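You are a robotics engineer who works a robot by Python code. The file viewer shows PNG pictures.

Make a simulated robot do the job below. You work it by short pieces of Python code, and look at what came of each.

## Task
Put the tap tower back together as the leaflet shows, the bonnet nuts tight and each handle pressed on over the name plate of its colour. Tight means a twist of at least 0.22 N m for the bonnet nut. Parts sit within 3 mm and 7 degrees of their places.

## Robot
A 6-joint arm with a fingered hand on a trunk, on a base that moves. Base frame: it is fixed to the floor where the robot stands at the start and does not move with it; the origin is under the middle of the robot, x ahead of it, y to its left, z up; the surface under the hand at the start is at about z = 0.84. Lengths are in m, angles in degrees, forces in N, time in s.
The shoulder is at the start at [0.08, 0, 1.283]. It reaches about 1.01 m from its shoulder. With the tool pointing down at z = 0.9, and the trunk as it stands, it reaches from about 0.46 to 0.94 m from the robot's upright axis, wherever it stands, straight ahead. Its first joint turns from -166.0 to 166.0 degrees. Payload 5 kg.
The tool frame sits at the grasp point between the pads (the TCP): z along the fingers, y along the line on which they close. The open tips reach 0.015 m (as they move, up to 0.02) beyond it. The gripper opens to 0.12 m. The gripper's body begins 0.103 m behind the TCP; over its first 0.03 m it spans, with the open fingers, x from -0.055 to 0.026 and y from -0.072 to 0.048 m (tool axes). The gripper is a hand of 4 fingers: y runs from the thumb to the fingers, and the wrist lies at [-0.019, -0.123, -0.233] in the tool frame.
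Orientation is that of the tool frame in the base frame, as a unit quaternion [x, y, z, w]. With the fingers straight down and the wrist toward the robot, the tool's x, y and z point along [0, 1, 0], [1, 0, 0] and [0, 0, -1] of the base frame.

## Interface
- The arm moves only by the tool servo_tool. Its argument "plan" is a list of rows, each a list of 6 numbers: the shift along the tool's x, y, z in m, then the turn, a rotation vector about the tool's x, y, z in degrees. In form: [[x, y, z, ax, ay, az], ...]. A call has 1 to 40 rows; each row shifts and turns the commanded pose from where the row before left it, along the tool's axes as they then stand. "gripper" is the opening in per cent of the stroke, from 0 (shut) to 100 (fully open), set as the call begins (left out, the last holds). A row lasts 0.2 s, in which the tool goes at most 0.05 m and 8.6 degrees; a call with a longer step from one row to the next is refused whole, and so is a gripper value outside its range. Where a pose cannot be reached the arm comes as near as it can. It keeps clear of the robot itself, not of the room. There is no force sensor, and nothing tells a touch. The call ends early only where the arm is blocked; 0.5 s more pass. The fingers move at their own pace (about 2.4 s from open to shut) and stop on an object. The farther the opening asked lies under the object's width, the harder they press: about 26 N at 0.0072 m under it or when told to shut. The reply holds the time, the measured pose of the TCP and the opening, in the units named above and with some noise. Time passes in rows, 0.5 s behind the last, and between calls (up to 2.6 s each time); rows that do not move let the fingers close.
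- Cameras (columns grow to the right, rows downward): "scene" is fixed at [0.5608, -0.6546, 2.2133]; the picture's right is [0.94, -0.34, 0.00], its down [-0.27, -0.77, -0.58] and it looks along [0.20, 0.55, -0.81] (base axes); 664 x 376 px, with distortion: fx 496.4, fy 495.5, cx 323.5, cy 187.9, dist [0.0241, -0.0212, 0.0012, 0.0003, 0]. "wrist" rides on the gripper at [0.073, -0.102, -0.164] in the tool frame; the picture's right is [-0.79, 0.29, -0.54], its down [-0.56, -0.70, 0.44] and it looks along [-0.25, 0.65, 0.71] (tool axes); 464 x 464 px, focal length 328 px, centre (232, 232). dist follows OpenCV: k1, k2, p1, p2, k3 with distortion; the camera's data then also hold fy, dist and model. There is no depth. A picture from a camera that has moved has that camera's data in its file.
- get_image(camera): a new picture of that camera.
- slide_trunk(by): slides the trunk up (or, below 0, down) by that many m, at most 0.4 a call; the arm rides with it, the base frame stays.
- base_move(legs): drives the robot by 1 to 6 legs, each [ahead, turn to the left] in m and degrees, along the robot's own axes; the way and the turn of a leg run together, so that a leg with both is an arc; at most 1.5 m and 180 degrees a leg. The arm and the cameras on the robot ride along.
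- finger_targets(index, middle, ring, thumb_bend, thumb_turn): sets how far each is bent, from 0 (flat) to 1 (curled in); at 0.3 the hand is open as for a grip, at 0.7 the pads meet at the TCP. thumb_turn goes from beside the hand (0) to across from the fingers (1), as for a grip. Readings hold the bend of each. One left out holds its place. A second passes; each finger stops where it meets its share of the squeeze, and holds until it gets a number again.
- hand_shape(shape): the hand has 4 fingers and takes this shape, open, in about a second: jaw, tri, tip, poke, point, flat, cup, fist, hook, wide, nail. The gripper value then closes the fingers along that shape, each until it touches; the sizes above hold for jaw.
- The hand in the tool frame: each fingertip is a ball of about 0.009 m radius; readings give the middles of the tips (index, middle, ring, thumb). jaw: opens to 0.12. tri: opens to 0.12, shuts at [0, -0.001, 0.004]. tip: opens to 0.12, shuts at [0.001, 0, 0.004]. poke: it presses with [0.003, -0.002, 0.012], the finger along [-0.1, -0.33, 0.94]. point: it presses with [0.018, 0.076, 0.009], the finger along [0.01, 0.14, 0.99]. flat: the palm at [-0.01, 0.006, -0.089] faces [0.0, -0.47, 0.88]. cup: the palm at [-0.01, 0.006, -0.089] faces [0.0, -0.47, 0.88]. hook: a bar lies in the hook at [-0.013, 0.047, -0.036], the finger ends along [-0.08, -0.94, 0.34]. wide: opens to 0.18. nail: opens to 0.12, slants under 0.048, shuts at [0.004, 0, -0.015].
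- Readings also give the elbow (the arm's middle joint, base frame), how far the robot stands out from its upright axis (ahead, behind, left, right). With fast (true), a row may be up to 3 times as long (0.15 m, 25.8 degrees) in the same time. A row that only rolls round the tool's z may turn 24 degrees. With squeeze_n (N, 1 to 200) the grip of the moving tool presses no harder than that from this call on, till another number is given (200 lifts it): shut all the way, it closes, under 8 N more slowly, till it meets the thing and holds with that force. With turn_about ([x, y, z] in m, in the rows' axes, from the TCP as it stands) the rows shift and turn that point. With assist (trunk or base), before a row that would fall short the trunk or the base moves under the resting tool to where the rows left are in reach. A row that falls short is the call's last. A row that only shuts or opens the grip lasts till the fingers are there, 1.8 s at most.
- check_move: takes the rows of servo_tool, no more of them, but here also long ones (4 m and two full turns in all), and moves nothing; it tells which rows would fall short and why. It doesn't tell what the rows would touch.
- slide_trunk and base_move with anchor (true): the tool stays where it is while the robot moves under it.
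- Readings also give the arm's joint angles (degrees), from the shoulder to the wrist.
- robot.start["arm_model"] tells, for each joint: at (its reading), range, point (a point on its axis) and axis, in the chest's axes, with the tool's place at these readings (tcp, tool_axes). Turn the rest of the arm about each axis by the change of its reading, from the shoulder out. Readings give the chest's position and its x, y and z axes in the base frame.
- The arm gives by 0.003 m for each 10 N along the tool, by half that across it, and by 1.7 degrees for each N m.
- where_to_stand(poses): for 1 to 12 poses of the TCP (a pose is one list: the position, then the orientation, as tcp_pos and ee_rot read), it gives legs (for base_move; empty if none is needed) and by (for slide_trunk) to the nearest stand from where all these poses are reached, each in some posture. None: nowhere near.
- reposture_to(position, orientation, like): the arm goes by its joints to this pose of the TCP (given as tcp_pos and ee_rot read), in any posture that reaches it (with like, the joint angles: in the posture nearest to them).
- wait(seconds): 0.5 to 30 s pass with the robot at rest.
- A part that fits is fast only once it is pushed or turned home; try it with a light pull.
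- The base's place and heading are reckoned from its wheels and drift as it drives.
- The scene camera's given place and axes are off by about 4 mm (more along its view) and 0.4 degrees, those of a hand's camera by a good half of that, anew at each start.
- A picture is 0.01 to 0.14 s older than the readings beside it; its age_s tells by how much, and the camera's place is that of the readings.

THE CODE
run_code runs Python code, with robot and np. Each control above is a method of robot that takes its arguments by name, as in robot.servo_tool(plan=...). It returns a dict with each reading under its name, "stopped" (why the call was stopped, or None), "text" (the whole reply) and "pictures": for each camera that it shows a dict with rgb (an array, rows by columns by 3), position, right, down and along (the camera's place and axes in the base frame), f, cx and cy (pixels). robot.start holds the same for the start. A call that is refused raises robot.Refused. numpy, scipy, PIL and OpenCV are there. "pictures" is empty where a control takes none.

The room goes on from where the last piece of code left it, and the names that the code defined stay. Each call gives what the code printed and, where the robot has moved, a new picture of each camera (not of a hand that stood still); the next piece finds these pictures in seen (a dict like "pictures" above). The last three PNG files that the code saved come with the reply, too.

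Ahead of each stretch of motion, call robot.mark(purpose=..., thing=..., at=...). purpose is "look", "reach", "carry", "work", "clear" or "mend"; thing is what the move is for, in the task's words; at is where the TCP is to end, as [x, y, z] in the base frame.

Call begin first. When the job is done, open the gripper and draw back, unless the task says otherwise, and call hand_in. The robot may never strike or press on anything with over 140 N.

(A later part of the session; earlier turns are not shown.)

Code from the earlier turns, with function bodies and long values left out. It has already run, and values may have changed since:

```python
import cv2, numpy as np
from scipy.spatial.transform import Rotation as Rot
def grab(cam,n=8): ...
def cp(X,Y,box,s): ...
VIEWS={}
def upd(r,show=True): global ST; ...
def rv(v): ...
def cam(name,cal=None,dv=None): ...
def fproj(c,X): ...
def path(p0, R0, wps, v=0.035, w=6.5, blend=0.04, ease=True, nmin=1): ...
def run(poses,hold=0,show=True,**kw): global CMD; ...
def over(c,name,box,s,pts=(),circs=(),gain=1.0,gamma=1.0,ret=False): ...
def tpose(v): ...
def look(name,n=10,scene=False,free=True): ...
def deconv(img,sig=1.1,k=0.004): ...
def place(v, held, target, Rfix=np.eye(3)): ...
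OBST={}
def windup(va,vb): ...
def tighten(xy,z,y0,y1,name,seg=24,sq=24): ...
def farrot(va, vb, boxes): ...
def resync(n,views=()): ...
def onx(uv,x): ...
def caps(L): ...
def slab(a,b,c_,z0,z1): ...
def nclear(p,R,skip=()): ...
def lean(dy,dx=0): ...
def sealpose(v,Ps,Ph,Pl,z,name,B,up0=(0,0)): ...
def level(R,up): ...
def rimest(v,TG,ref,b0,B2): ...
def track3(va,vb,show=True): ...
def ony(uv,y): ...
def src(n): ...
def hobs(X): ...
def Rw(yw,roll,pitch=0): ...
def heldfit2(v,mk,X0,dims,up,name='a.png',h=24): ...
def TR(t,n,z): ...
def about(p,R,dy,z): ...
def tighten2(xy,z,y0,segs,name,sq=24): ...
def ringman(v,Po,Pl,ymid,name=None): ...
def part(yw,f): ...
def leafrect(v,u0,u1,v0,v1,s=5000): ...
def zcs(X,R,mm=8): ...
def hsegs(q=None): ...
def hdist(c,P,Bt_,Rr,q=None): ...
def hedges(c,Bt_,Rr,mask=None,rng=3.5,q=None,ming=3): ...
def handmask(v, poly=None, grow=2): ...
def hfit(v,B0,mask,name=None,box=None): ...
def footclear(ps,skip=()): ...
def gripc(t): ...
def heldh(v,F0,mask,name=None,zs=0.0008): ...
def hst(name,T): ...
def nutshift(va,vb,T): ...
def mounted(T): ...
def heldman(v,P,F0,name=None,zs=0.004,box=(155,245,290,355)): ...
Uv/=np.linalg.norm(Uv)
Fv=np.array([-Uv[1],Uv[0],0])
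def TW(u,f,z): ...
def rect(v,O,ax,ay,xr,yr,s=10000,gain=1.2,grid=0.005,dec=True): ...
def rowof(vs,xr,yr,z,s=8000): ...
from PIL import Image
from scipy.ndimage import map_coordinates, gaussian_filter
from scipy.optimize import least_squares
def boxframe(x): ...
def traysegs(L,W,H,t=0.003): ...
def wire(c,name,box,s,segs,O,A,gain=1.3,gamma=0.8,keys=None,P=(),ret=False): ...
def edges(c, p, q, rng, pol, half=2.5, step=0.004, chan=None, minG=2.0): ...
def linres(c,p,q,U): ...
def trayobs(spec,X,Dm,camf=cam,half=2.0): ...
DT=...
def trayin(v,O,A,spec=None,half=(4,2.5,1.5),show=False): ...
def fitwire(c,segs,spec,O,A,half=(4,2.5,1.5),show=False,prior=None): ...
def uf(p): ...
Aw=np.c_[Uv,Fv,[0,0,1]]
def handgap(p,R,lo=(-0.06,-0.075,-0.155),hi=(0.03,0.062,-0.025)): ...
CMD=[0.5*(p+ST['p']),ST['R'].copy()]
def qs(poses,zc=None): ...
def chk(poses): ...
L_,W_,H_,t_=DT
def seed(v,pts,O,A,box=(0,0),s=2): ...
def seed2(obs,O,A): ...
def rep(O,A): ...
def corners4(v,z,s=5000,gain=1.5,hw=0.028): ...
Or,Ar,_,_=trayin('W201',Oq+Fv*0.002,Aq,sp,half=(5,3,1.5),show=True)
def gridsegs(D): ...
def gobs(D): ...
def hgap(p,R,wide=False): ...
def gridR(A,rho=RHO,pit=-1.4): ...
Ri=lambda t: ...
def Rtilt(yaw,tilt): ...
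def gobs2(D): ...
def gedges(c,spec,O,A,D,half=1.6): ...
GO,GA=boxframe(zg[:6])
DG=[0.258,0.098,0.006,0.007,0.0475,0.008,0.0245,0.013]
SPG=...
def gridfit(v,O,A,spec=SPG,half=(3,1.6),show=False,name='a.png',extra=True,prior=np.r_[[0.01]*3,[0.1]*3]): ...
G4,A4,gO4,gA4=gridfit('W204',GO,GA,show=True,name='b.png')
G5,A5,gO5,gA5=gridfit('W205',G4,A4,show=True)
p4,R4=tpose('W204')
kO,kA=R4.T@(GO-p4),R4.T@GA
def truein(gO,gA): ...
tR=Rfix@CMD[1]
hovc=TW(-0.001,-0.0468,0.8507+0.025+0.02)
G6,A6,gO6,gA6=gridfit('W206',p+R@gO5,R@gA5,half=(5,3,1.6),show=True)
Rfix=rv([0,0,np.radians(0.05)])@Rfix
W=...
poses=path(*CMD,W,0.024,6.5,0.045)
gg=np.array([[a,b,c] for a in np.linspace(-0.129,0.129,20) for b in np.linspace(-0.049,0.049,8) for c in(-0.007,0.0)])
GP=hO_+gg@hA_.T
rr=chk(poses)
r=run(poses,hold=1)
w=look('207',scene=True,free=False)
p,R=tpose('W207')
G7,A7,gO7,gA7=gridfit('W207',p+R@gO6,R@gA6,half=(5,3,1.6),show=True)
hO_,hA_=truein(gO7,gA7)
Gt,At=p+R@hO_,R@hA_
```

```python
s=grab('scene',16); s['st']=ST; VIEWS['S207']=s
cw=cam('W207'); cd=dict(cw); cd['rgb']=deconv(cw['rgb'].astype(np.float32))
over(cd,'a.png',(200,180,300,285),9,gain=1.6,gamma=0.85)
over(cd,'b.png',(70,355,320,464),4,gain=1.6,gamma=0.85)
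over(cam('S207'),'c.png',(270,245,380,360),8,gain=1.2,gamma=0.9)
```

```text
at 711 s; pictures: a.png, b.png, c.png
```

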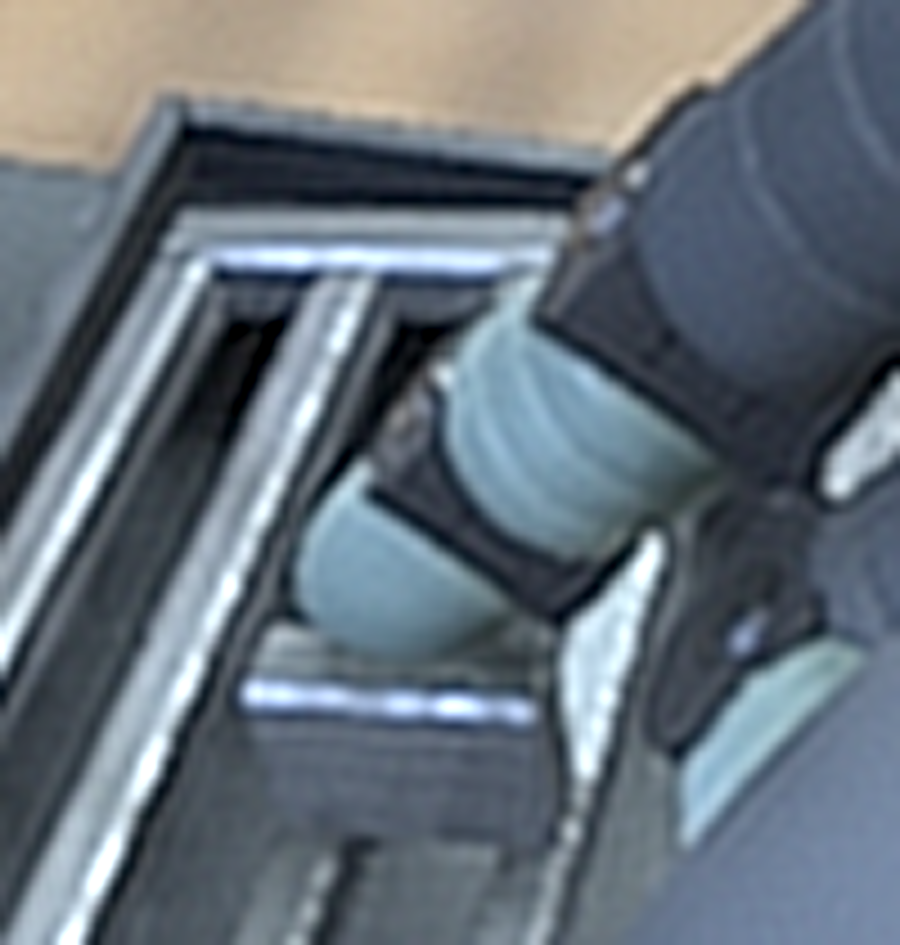

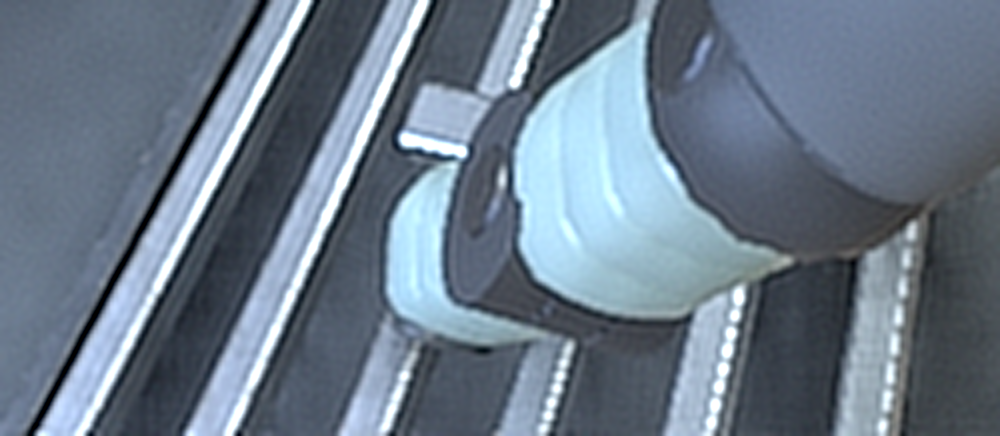

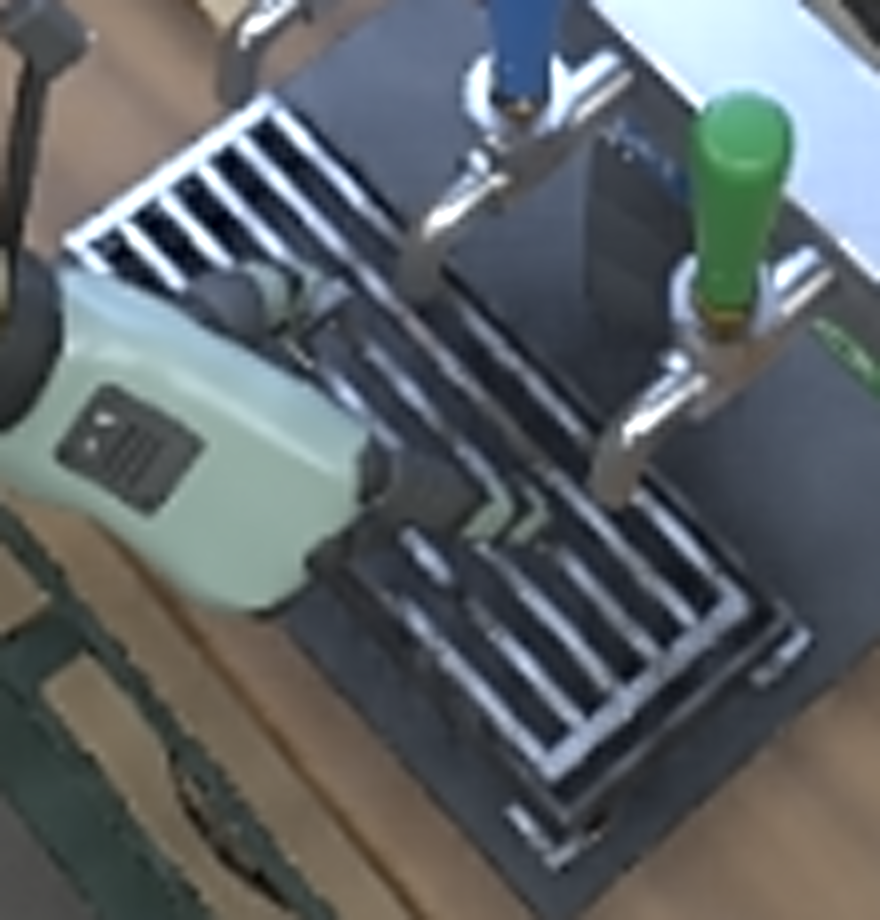

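```python
def gridfit2(vw,vs,pts,O,A,spec,show=True,shs=np.array([0.0,0,0])):
    cw=cam(vw); S=gridsegs(DG); EB=[]
    for it in range(3):
        def res(z,show=False):
            On=O+z[:3]; An=rv(z[3:6])@A
            out=[(fproj(c,On+(z[6:9] if c['rgb'].shape[1]>500 else 0)+An@np.array(P))[0]-uv)*w/0.7 for c,P,uv,w in pts]
            if show: print(np.round(np.array(out)*0.7,1).tolist())
            for k,U in EB:
                e=linres(cw,On+An@S[k][0],On+An@S[k][1],U); out.append(e/0.4/np.sqrt(max(1,len(e)/4)))
                if show and len(e): print('  ',k,len(e),e.mean().round(2),e.std().round(2))
            return np.concatenate(out+[(z[6:9]-shs)/0.0007])
        z=least_squares(res,np.zeros(9),loss='soft_l1',x_scale=np.r_[[1e-3]*3,[0.01]*3,[1e-3]*3]).x
        if it==2 and show: res(z,True); print('scene shift',(1000*z[6:]).round(1))
        O=O+z[:3]; A=rv(z[3:6])@A
        if it<2:
            EB=[]
            for k,rng in spec.items():
                p,q=[O+A@e for e in S[k]]; side=-1 if k[0]=='b' or k=='topB' else 1
                u0,u1,u2=fproj(cw,np.array([0.5*(p+q),0.5*(p+q)+0.001*(q-p),0.5*(p+q)+side*0.001*A[:,1]])); d=u1-u0; pl=np.sign(np.array([d[1],-d[0]])@(u2-u0))
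                EB.append((k,edges(cw,p,q,rng,pl,half=2.2,step=0.006)))
    return O,A
def grep(O,A):
    print(uf(O),'yaw %.2f'%np.degrees(np.arctan2(A[1,1],A[0,1])),'right up %.2f back up %.2f'%tuple(np.degrees(np.arcsin(A[2,:2]))))
    for n,i,j in[('FL',-1,-1),('BL',-1,1),('FR',1,-1),('BR',1,1)]:
        P=O+A@np.array([i*DG[0]/2,j*DG[1]/2,0]); print('  ',n,'top in tray frame',(1000*((P-Or)@Aw)).round(1))
cw,cs=cam('W207'),cam('S207'); a,b=DG[0]/2,DG[1]/2; d,tt,tl,th=DG[4:8]; Ba,Bb,Bc=(200,180),(70,355),(270,245)
pts=[(cw,(a,b,0),cp(176,208,Ba,9),1),(cw,(a-0.008,b-0.006,0),cp(213,274,Ba,9),1),(cw,(d+tt/2,tl/2,th),cp(272,620,Ba,9),1),(cw,(d-tt/2,tl/2,th),cp(236,703,Ba,9),1),(cw,(d-tt/2,-tl/2,th),cp(543,725,Ba,9),1),
     (cw,(d-tt/2,-tl/2,0),cp(542,850,Ba,9),.5),(cw,(-d+tt/2,tl/2,th),cp(424,82,Bb,4),1),(cw,(-d-tt/2,tl/2,th),cp(396,147,Bb,4),1),
     (cs,(-a,-b,0),cp(60,243,Bc,8),2),(cs,(-a,b,0),cp(270,90,Bc,8),2),(cs,(a,b,0),cp(755,605,Bc,8),2),(cs,(a,-b,0),cp(552,785,Bc,8),2)]
SPB={'topB':[(0.25,0.95)],'f5':[(0.25,0.95)],'b4':[(0.25,0.95)],'f4':[(0.25,0.95)],'b3':[(0.42,0.62)],'f3':[(0.42,0.62)],'b1':[(0.21,0.26)],'f1':[(0.21,0.26)],'b0':[(0.23,0.3)],'topF':[(0.24,0.31)]}
G8,A8=gridfit2('W207','S207',pts,Gt,At,SPB); grep(G8,A8)
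p,R=tpose('W207'); print('tips',(1000*((p+np.array(ST['fingertips'])@R.T-G8)@A8)).round(1).tolist())
wire(cd,'a.png',(40,130,340,464),3,gridsegs(DG),G8,A8,gain=1.5,gamma=0.85,keys=['topB','topR','topF','tr0','tr1','tl0','tl1','b4','b3','b2','b1','b0'])
wire(cs,'b.png',(270,245,380,360),8,gridsegs(DG),G8,A8,gain=1.2,gamma=0.9,keys=['topB','topR','topF','topL'])
Image.fromarray(corners4('S207',0.878,s=8000,gain=1.3)).save('c.png')
```

```text
[[0.9, 0.2], [0.2, -2.0], [0.5, 2.1], [1.3, 0.6], [0.9, 0.7], [1.7, 0.0], [1.5, 0.7], [2.0, -0.3], [1.5, -0.5], [-0.3, 0.9], [-0.3, -0.5], [0.4, -1.2]]
   topB 30 -0.43 0.08
   f5 28 0.28 0.08
   b4 28 -0.14 0.15
   f4 28 0.26 0.08
   b3 8 0.2 0.07
   f3 8 0.21 0.06
   b1 1 0.74 0.0
   f1 1 -0.34 0.0
   b0 1 0.25 0.0
   topF 2 -0.4 0.08
scene shift [-0.7 -0.8 -0.2]
[-0.0054 -0.0471  0.8886] yaw 23.12 right up -4.17 back up -7.29
   FL top in tray frame [-131.3  -51.5   53.5]
   BL top in tray frame [-134.2   45.6   41.1]
   FR top in tray frame [126.  -46.2  34.7]
   BR top in tray frame [123.1  50.9  22.3]
tips [[59.0, 1.8, 15.4], [-4.4, -60.5, 53.4], [-6.5, -81.3, 42.4], [-58.5, 1.6, 7.2]]
at 711 s; pictures: a.png, b.png, c.png
```

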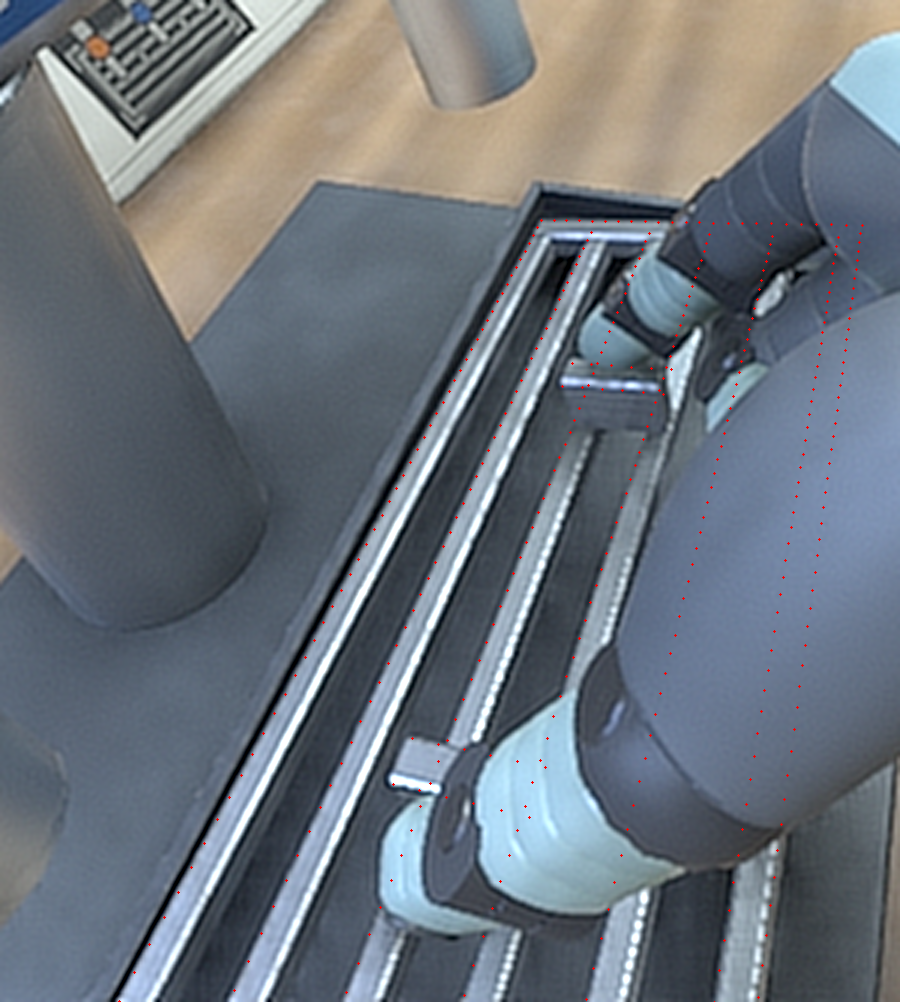

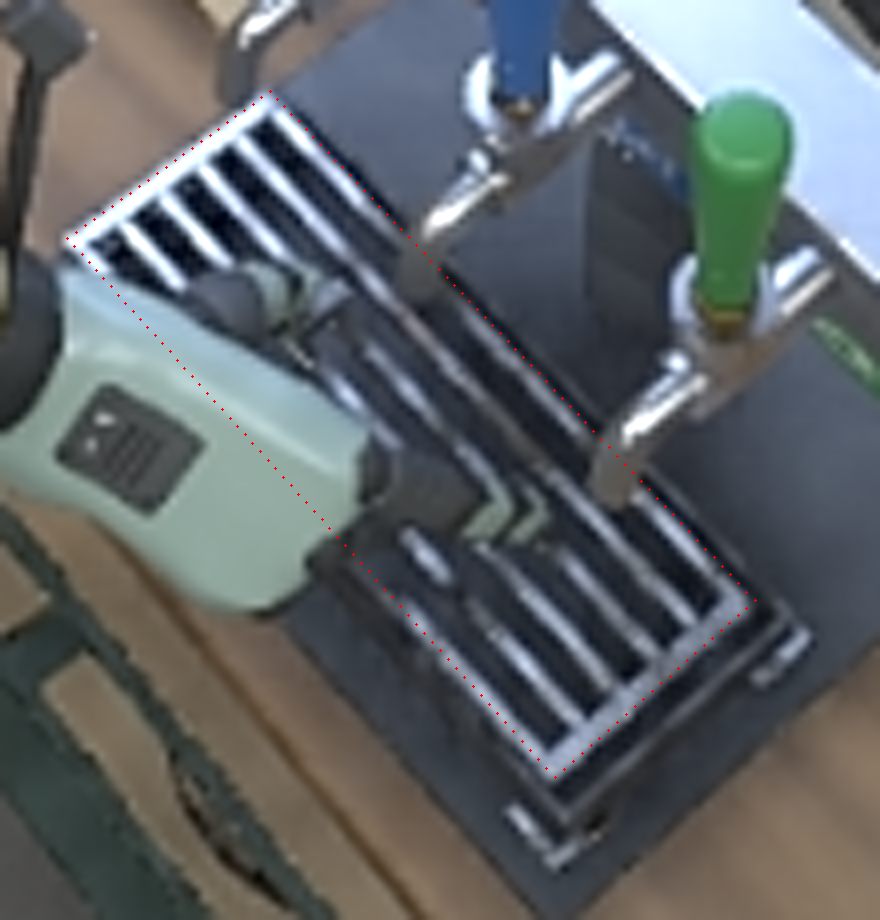

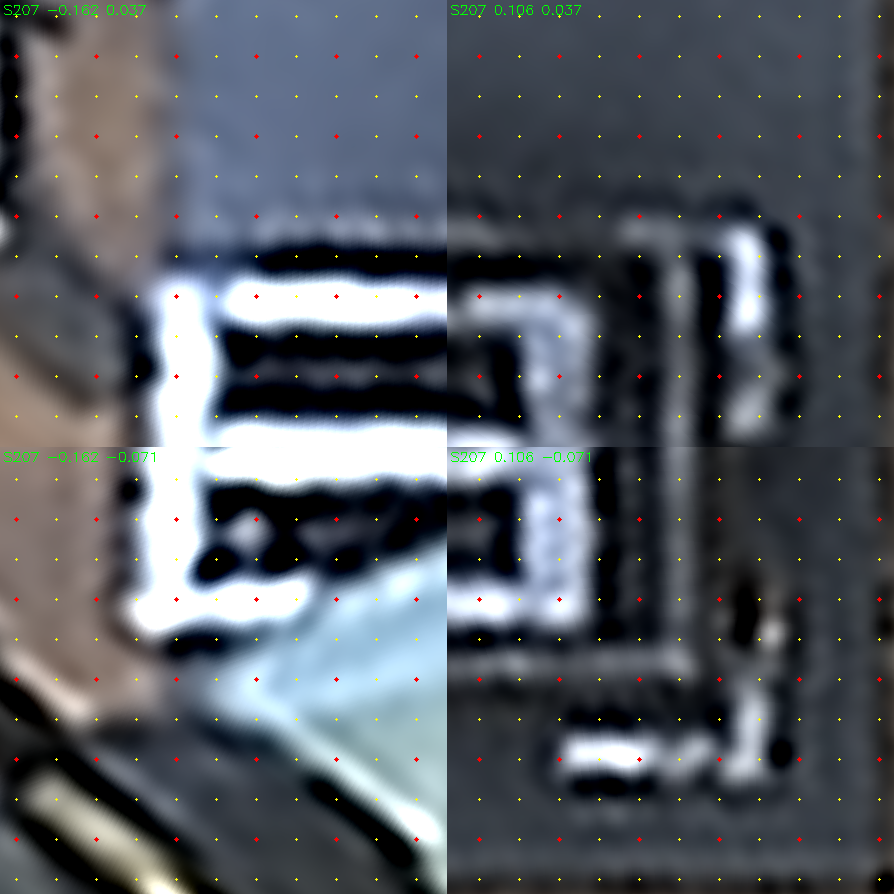

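```python
cw=cam('W207'); S=traysegs(*DT)
EB=[(k,edges(cw,Or+Ar@S[k][0],Or+Ar@S[k][1],rng,pol,half=2.5)) for k,rng,pol in[('inB',[(0.3,0.95)],1),('inR',[(0.68,0.95)],-1),('topR',[(0.68,0.95)],0)]]
def res(z): 
    O=Or+Uv*z[0]+Fv*z[1]; A=rv([0,0,z[2]])@Aw
    return np.concatenate([linres(cw,O+A@S[k][0],O+A@S[k][1],U) for k,U in EB])
zz=least_squares(res,np.zeros(3),x_scale=[1e-3,1e-3,0.01]).x; print('tray shift seen by wrist',(1000*zz[:2]).round(1),np.degrees(zz[2]).round(2),[len(U) for k,U in EB],res(zz).std())
# scene: rim lines now and before
def prof(v,O,dirv,along,rng,span,z):
    c=cam(v); t=np.arange(rng[0],rng[1],0.0002); s_=np.linspace(span[0],span[1],40)
    P=O+t[:,None,None]*dirv+s_[None,:,None]*along; P[...,2]=z; uv=fproj(c,P.reshape(-1,3)); g=map_coordinates(c['rgb'].mean(2),[uv[:,1],uv[:,0]],order=3).reshape(len(t),-1).mean(1); return t,g
for v in('S201','S203','S207'):
    t,g=prof(v,TW(0,0,0),Uv,Fv,(0.128,0.140),(-0.065,-0.03),0.878); a1=t[np.argmax(g)]
    t,g=prof(v,TW(0,0,0),Fv,Uv,(-0.103,-0.094),(0.08,0.105),0.878); a2=t[np.argmax(g)]
    t,g=prof(v,TW(0,0,0),Fv,Uv,(0.002,0.013),(0.085,0.105),0.878); a3=t[np.argmax(g)]
    print(v,'right rim',a1.round(4),'front rim',a2.round(4),'back rim',a3.round(4))
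```

```text
tray shift seen by wrist [1.2 0.5] 1.53 [1, 6, 7] 1.2930676695120067
S201 right rim 0.1332 front rim -0.0984 back rim 0.0072
S203 right rim 0.1334 front rim -0.0978 back rim 0.0078
S207 right rim 0.1348 front rim -0.0942 back rim 0.002
at 711 s; pictures: none, as the robot has not moved
```

```python
zr=Or[2]+H_
i1=rect('W207',np.r_[Or[:2],zr],Uv,Fv,(0.06,0.15),(0.02,0.065),s=10000,gain=2.0)
i2=rect('W207',np.r_[Or[:2],zr],Uv,Fv,(-0.08,0.01),(0.02,0.065),s=10000,gain=2.0)
wv=min(i1.shape[1],i2.shape[1]); Image.fromarray(np.vstack([i1[:,:wv],i2[:,:wv]])).save('a.png')
```

```text
at 711 s; pictures: a.png
```

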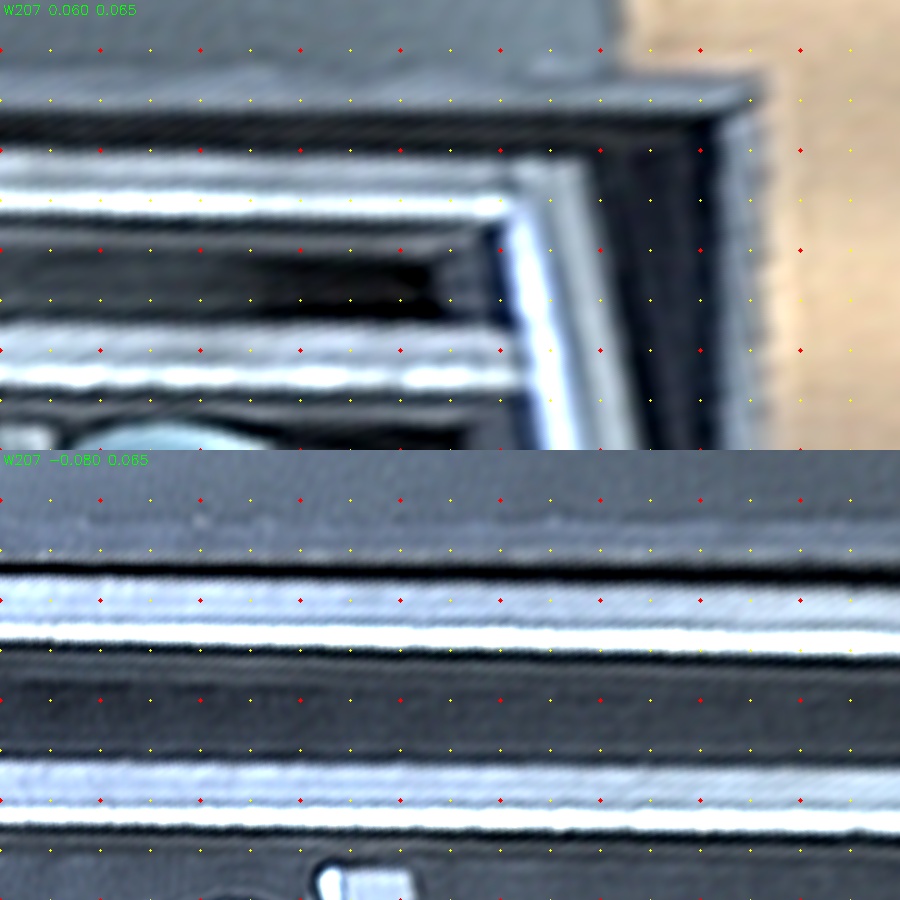

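```python
p,R=tpose('W207'); tipsT=np.array(ST['fingertips'])[[0,3]]; tipsW=p+tipsT@R.T; c0=[CMD[0].copy(),CMD[1].copy()]
def bytips(di,dt,roll=0,base=None):
    tw,c0_,p_=base or (tipsW,c0,p)
    a=tw[0]+Aw@np.array(di)/1000; b=tw[1]+Aw@np.array(dt)/1000
    Rf=Rot.align_vectors([a-b],[tw[0]-tw[1]])[0].as_matrix(); ax=(a-b)/np.linalg.norm(a-b); Rf=rv(ax*np.radians(roll))@Rf
    pn=0.5*(a+b)+Rf@(p_-tw.mean(0)); return (c0_[0]+pn-p_,Rf@c0_[1])
steps=[((-1.5,0,0),(-1.5,0,0),0),((-2.5,0.5,1.2),(-2.5,1,-0.8),0.8),((-2.5,1.3,2.4),(-2.5,2.5,-1.6),1.7),((-2,2,3.5),(-2,4,-2.5),2.5),((0,2.5,3.5),(0,4.8,-2.5),2.5),((2,2.8,3.5),(2,5.3,-2.5),2.5),((3.8,2.8,3.5),(3.8,5.3,-2.5),2.5)]
poses=[bytips(*s_) for s_ in steps]
print([hgap(p_,R_,True) for p_,R_ in poses[-2:]],uf(poses[-1][0]))
robot.mark(purpose='mend',thing='grid',at=poses[-1][0].tolist())
r=run(poses)
print(r['fingertips'])
w=look('208',scene=False,free=False); s=grab('scene',16); s['st']=ST; VIEWS['S208']=s
cw=cam('W208'); cd=dict(cw); cd['rgb']=deconv(cw['rgb'].astype(np.float32))
over(cd,'a.png',(200,170,300,275),9,gain=1.6,gamma=0.85)
over(cd,'b.png',(70,355,320,464),4,gain=1.6,gamma=0.85)
over(cam('S208'),'c.png',(270,245,380,360),8,gain=1.2,gamma=0.9)
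```

```text
[('body', 0.022), ('body', 0.022)] [ 0.0013 -0.0445  0.9058]
t 713.3 stop None tcp [ 0.7304 -0.1198  0.9038] yaw -69.3 z [ 0.6407  0.1968 -0.7421] w 0.1064 q [74.7, 0.2, 0.0, 81.1, 12.3, -26.1, 38.9] zc 1.5523
  rows 7 meas-cmd mm [-2.2  4.  -2. ] deg [0.22 0.16 0.54] tips [0.0011, 0.0422, 0.0079] [0.0001, -0.0617, 0.0033]
[[0.0011, 0.0422, 0.0079], [-0.0118, -0.0025, -0.069], [-0.0339, -0.0051, -0.0769], [0.0001, -0.0617, 0.0033]]
  look 208 fused-cmd [-2.5  3.7 -2.2] cam-tcp [-0.7 -0.7 -0.3]
at 713 s; pictures: scene, wrist, a.png, b.png, c.png
```

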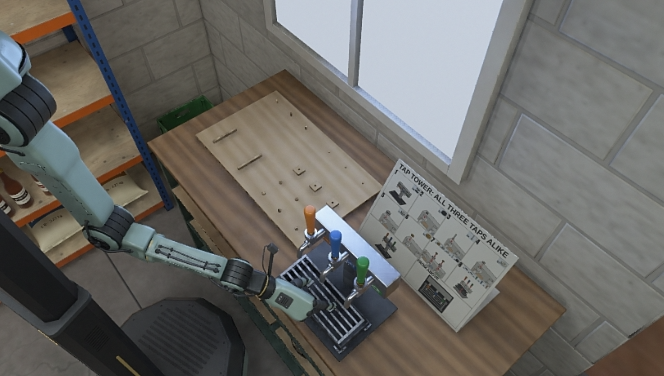

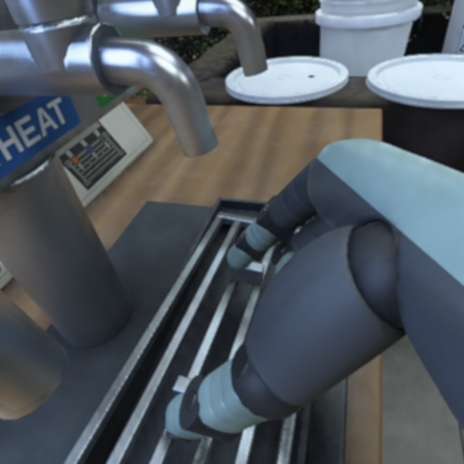

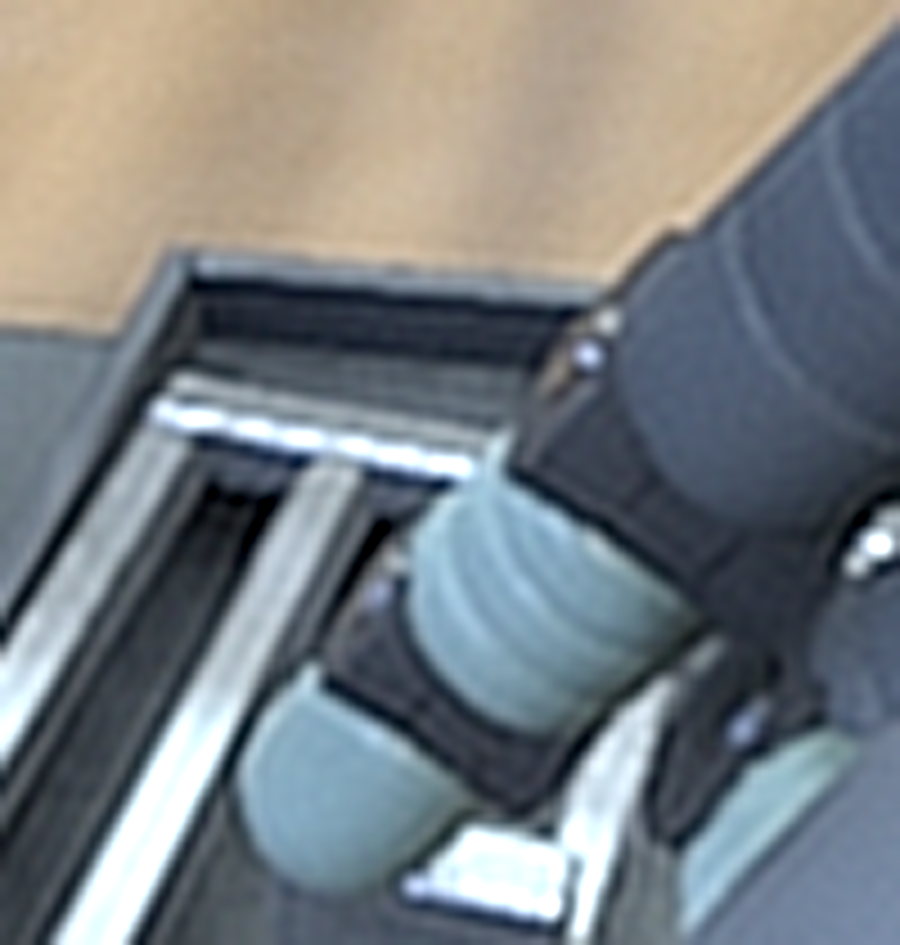

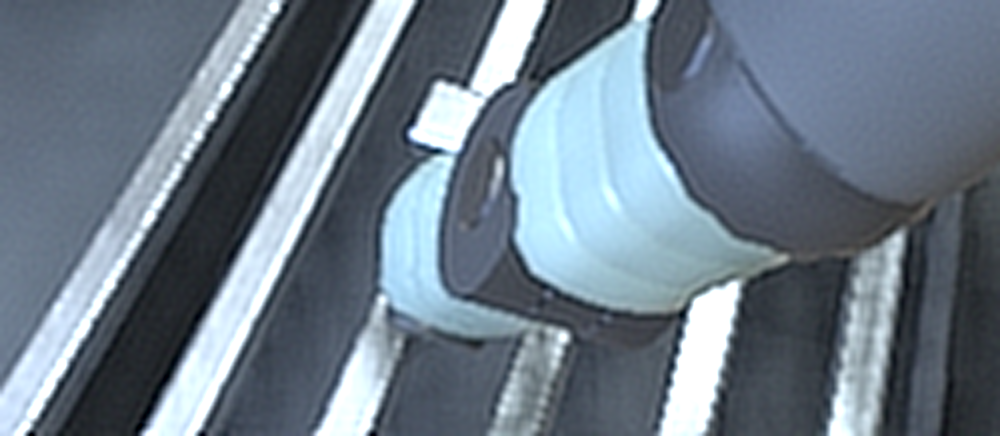

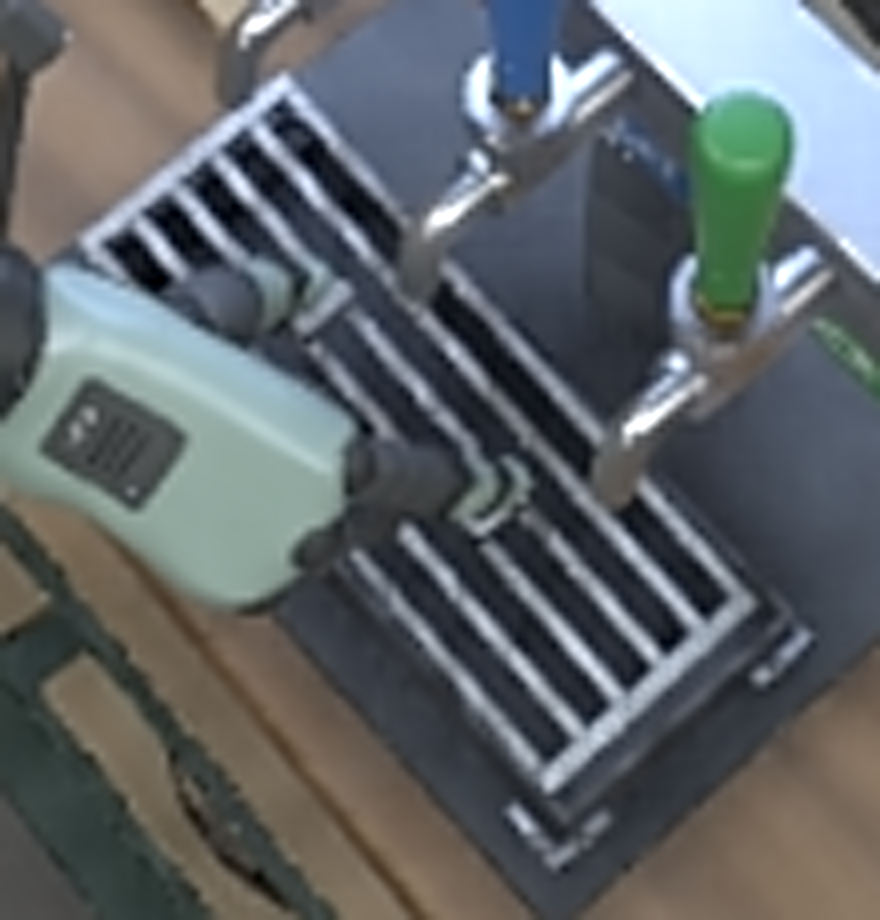

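```python
cw,cs=cam('W208'),cam('S208'); Ba=(200,170)
pts=[(cw,(a,b,0),cp(172,368,Ba,9),1),(cw,(a-0.008,b-0.006,0),cp(195,440,Ba,9),1),(cw,(d+tt/2,-tl/2,th),cp(572,845,Ba,9),1),(cw,(d-tt/2,-tl/2,th),cp(560,928,Ba,9),1),
     (cw,(-d+tt/2,tl/2,th),cp(436,78,Bb,4),1),(cw,(-d-tt/2,tl/2,th),cp(405,140,Bb,4),1),
     (cs,(-a,-b,0),cp(75,243,Bc,8),2),(cs,(-a,b,0),cp(283,70,Bc,8),2),(cs,(a,b,0),cp(760,602,Bc,8),2),(cs,(a,-b,0),cp(548,800,Bc,8),2)]
G9,A9=gridfit2('W208','S208',pts,G8,A8,SPB); grep(G9,A9)
p,R=tpose('W208'); print('tips',(1000*((p+np.array(ST['fingertips'])@R.T-G9)@A9)).round(1).tolist())
wire(cd,'a.png',(40,130,340,464),3,gridsegs(DG),G9,A9,gain=1.5,gamma=0.85,keys=['topB','topR','topF','tr0','tr1','tl0','tl1','b4','b3','b2','b1','b0'])
wire(cs,'b.png',(270,245,380,360),8,gridsegs(DG),G9,A9,gain=1.2,gamma=0.9,keys=['topB','topR','topF','topL'])
i1=rect('W208',np.r_[Or[:2],zr],Uv,Fv,(0.06,0.15),(0.02,0.065),s=10000,gain=2.0)
i2=rect('W208',np.r_[Or[:2],zr],Uv,Fv,(-0.08,0.01),(-0.07,-0.025),s=10000,gain=2.0)
wv=min(i1.shape[1],i2.shape[1]); Image.fromarray(np.vstack([i1[:,:wv],i2[:,:wv]])).save('c.png')
print(r['text'])
```

```text
[[0.1, 1.0], [0.8, -1.6], [1.3, 2.0], [0.2, 0.1], [0.1, 0.5], [1.2, -0.5], [0.5, -0.8], [-0.2, 0.8], [-0.5, -0.2], [0.5, -2.2]]
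   topB 30 0.02 0.09
   f5 28 -0.18 0.09
   b4 28 0.18 0.08
   f4 28 -0.17 0.09
   b3 8 0.59 0.1
   f3 8 -0.13 0.16
   b1 1 1.1 0.0
   f1 1 -0.47 0.0
   b0 1 1.09 0.0
   topF 2 -0.3 0.08
scene shift [-0.5 -1.  -0.2]
[-0.0069 -0.0431  0.8821] yaw 21.17 right up -6.94 back up 4.47
   FL top in tray frame [-133.9  -45.9   43.2]
   BL top in tray frame [-133.5   51.9   50.9]
   FR top in tray frame [122.2 -44.5  12. ]
   BR top in tray frame [122.6  53.2  19.7]
tips [[43.8, 4.8, 24.0], [-9.9, -52.1, 68.4], [-11.2, -74.4, 60.8], [-59.0, 1.6, 8.5]]
t: 713.3
tcp_pos: [0.7304, -0.1198, 0.9038]
ee_rot: [0.916, 0.178, 0.357, -0.038]
grip_width: 0.1064
shape: tip
bend: [0.44, 1.0, 1.0, 0.35, 0.99]
fingertips: [[0.0011, 0.0422, 0.0079], [-0.0118, -0.0025, -0.069], [-0.0339, -0.0051, -0.0769], [0.0001, -0.0617, 0.0033]]
joint angles: [74.7, 0.2, 0.0, 81.1, 12.3, -26.1, 38.9]
elbow: [0.2567, 0.1318, 1.145]
joints allow a turn about the tool's z of: [170.0, 0.0]
trunk travel left (down, up): [-0.832, 0.008]
robot x, y, heading: [0.1619, 0.1074, 38.8]
stands out: [0.335, 0.296, 0.338, 0.59]
chest position: [0.1612, 0.1099, 1.5523]
chest axes: [[0.7773, 0.6291, -0.0002], [-0.6291, 0.7773, -0.0019], [-0.0011, 0.0016, 1.0]]
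at 713 s; pictures: a.png, b.png, c.png
```

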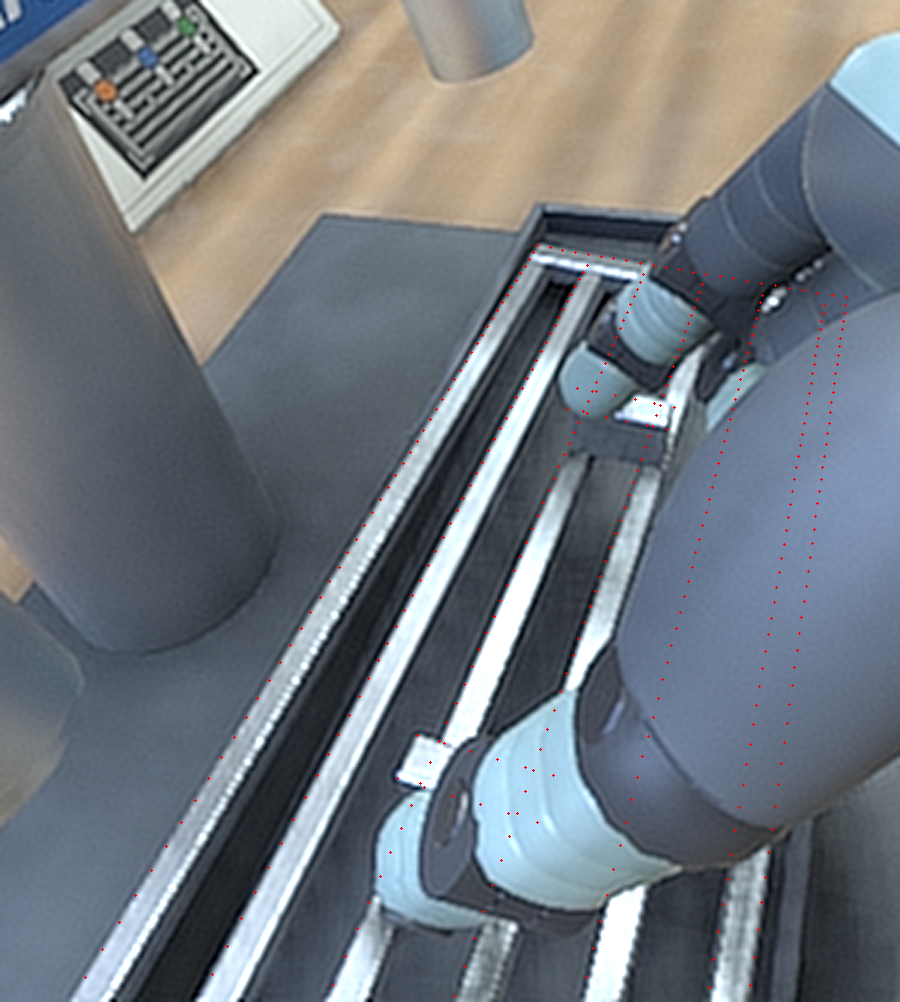

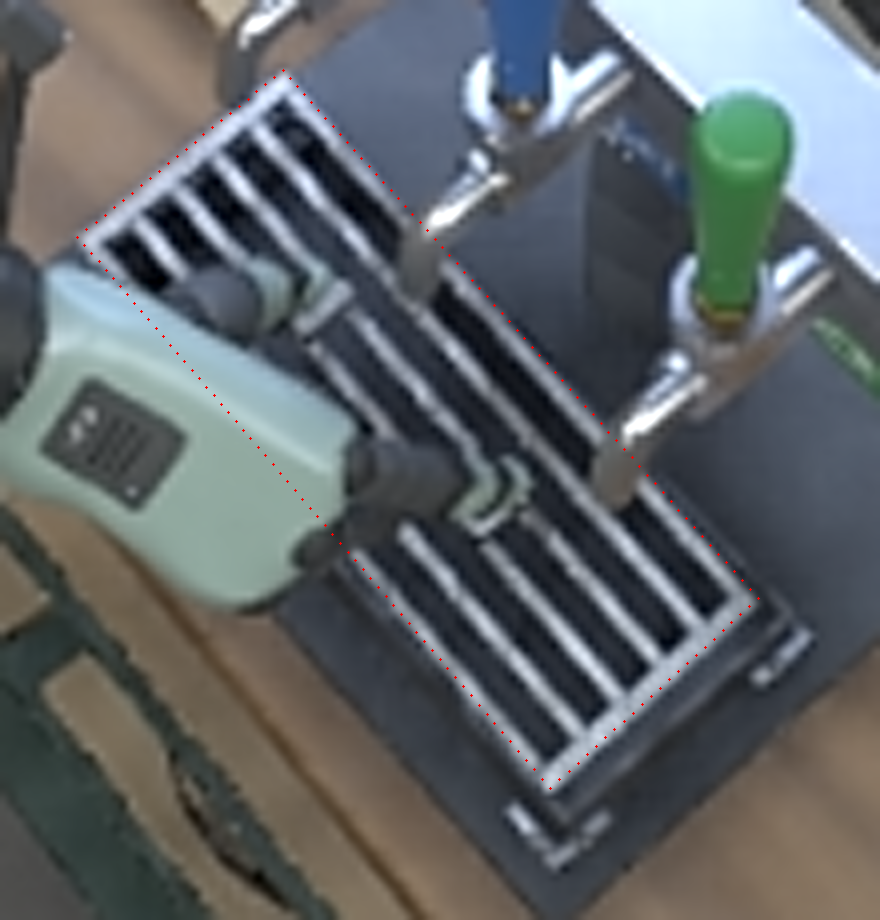

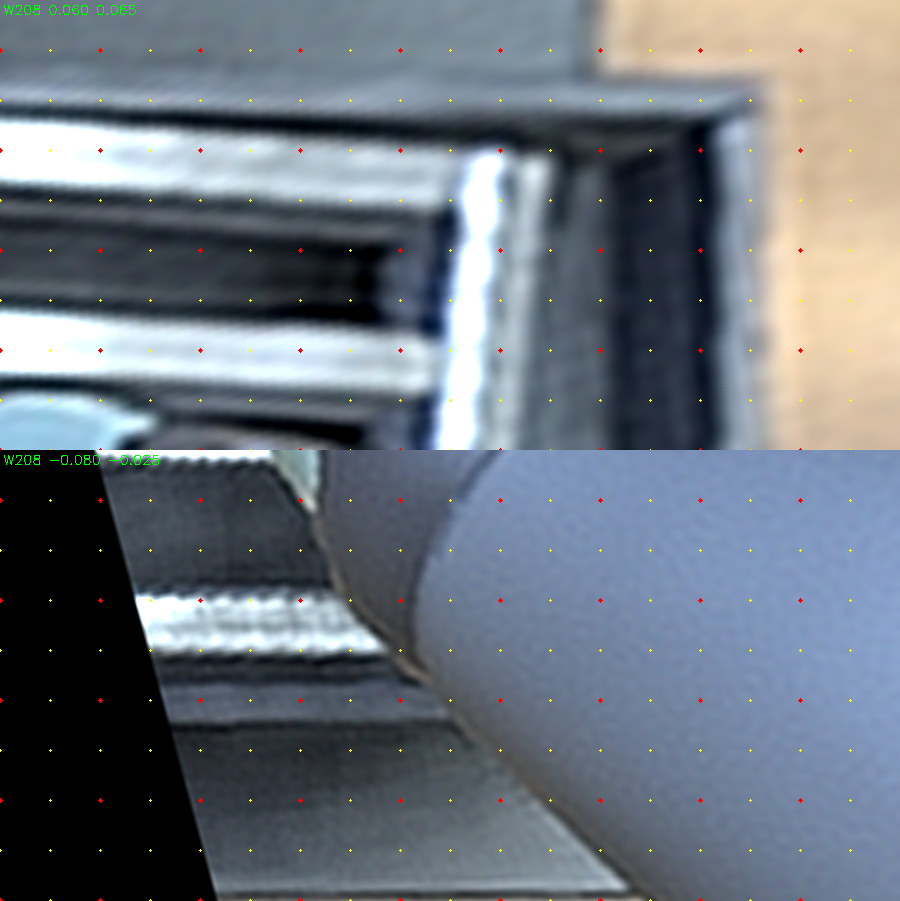

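```python
p,R=tpose('W208'); tipsT=np.array(ST['fingertips'])[[0,3]]; tipsW=p+tipsT@R.T; c0=[CMD[0].copy(),CMD[1].copy()]
steps=[((-0.7*k,0,-0.35*k*2.2),(-0.7*k,0,-2.2*k),0) for k in(1,2,3,4)]+[((-4.2,0,-3.2),(-4.2,0,-9.2),0),((-5.5,0,-3.2),(-5.5,0,-9.2),0)]
poses=[bytips(*s_) for s_ in steps]
print([hgap(p_,R_,True) for p_,R_ in poses[-1:]],uf(poses[-1][0]))
robot.mark(purpose='mend',thing='grid',at=poses[-1][0].tolist())
r=run(poses)
print(r['fingertips'])
r=run([],hold=1,gripper=95,squeeze_n=200)
print(r['fingertips'])
w=look('209',scene=False,free=False); s=grab('scene',16); s['st']=ST; VIEWS['S209']=s
cw=cam('W209'); cd=dict(cw); cd['rgb']=deconv(cw['rgb'].astype(np.float32))
over(cd,'a.png',(200,180,300,285),9,gain=1.6,gamma=0.85)
over(cd,'b.png',(70,355,320,464),4,gain=1.6,gamma=0.85)
over(cam('S209'),'c.png',(270,245,380,360),8,gain=1.2,gamma=0.9)
```

```text
[('body', 0.025)] [-0.0045 -0.0445  0.9001]
t 715.1 stop None tcp [ 0.7263 -0.1097  0.8966] yaw -68.9 z [ 0.6519  0.1792 -0.7368] w 0.0537 q [73.7, -1.0, 0.0, 80.2, 12.1, -22.1, 38.4] zc 1.5518
  rows 6 meas-cmd mm [-4.2  8.7 -3.5] deg [1.52 0.5  0.95] tips [0.0025, 0.0143, 0.0003] [0.001, -0.0501, 0.0044]
[[0.0025, 0.0143, 0.0003], [-0.0118, -0.0023, -0.069], [-0.0339, -0.0051, -0.0769], [0.001, -0.0501, 0.0044]]
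t 716.5 stop None tcp [ 0.7308 -0.1206  0.8992] yaw -69.6 z [ 0.6623  0.1541 -0.7333] w 0.1125 q [73.8, -0.5, 0.0, 79.5, 10.5, -20.3, 39.3] zc 1.5527
  rows 1 meas-cmd mm [ 0.3 -2.2 -0.9] deg [ 0.16 -0.15  0.29] tips [-0.0009, 0.0657, 0.0046] [0.0005, -0.0679, 0.0025]
[[-0.0009, 0.0657, 0.0046], [-0.0121, -0.0054, -0.056], [-0.0325, -0.0069, -0.0646], [0.0005, -0.0679, 0.0025]]
  look 209 fused-cmd [ 0.4 -2.1 -1.5] cam-tcp [ 0.2  0.2 -1.1]
at 716 s; pictures: scene, wrist, a.png, b.png, c.png
```

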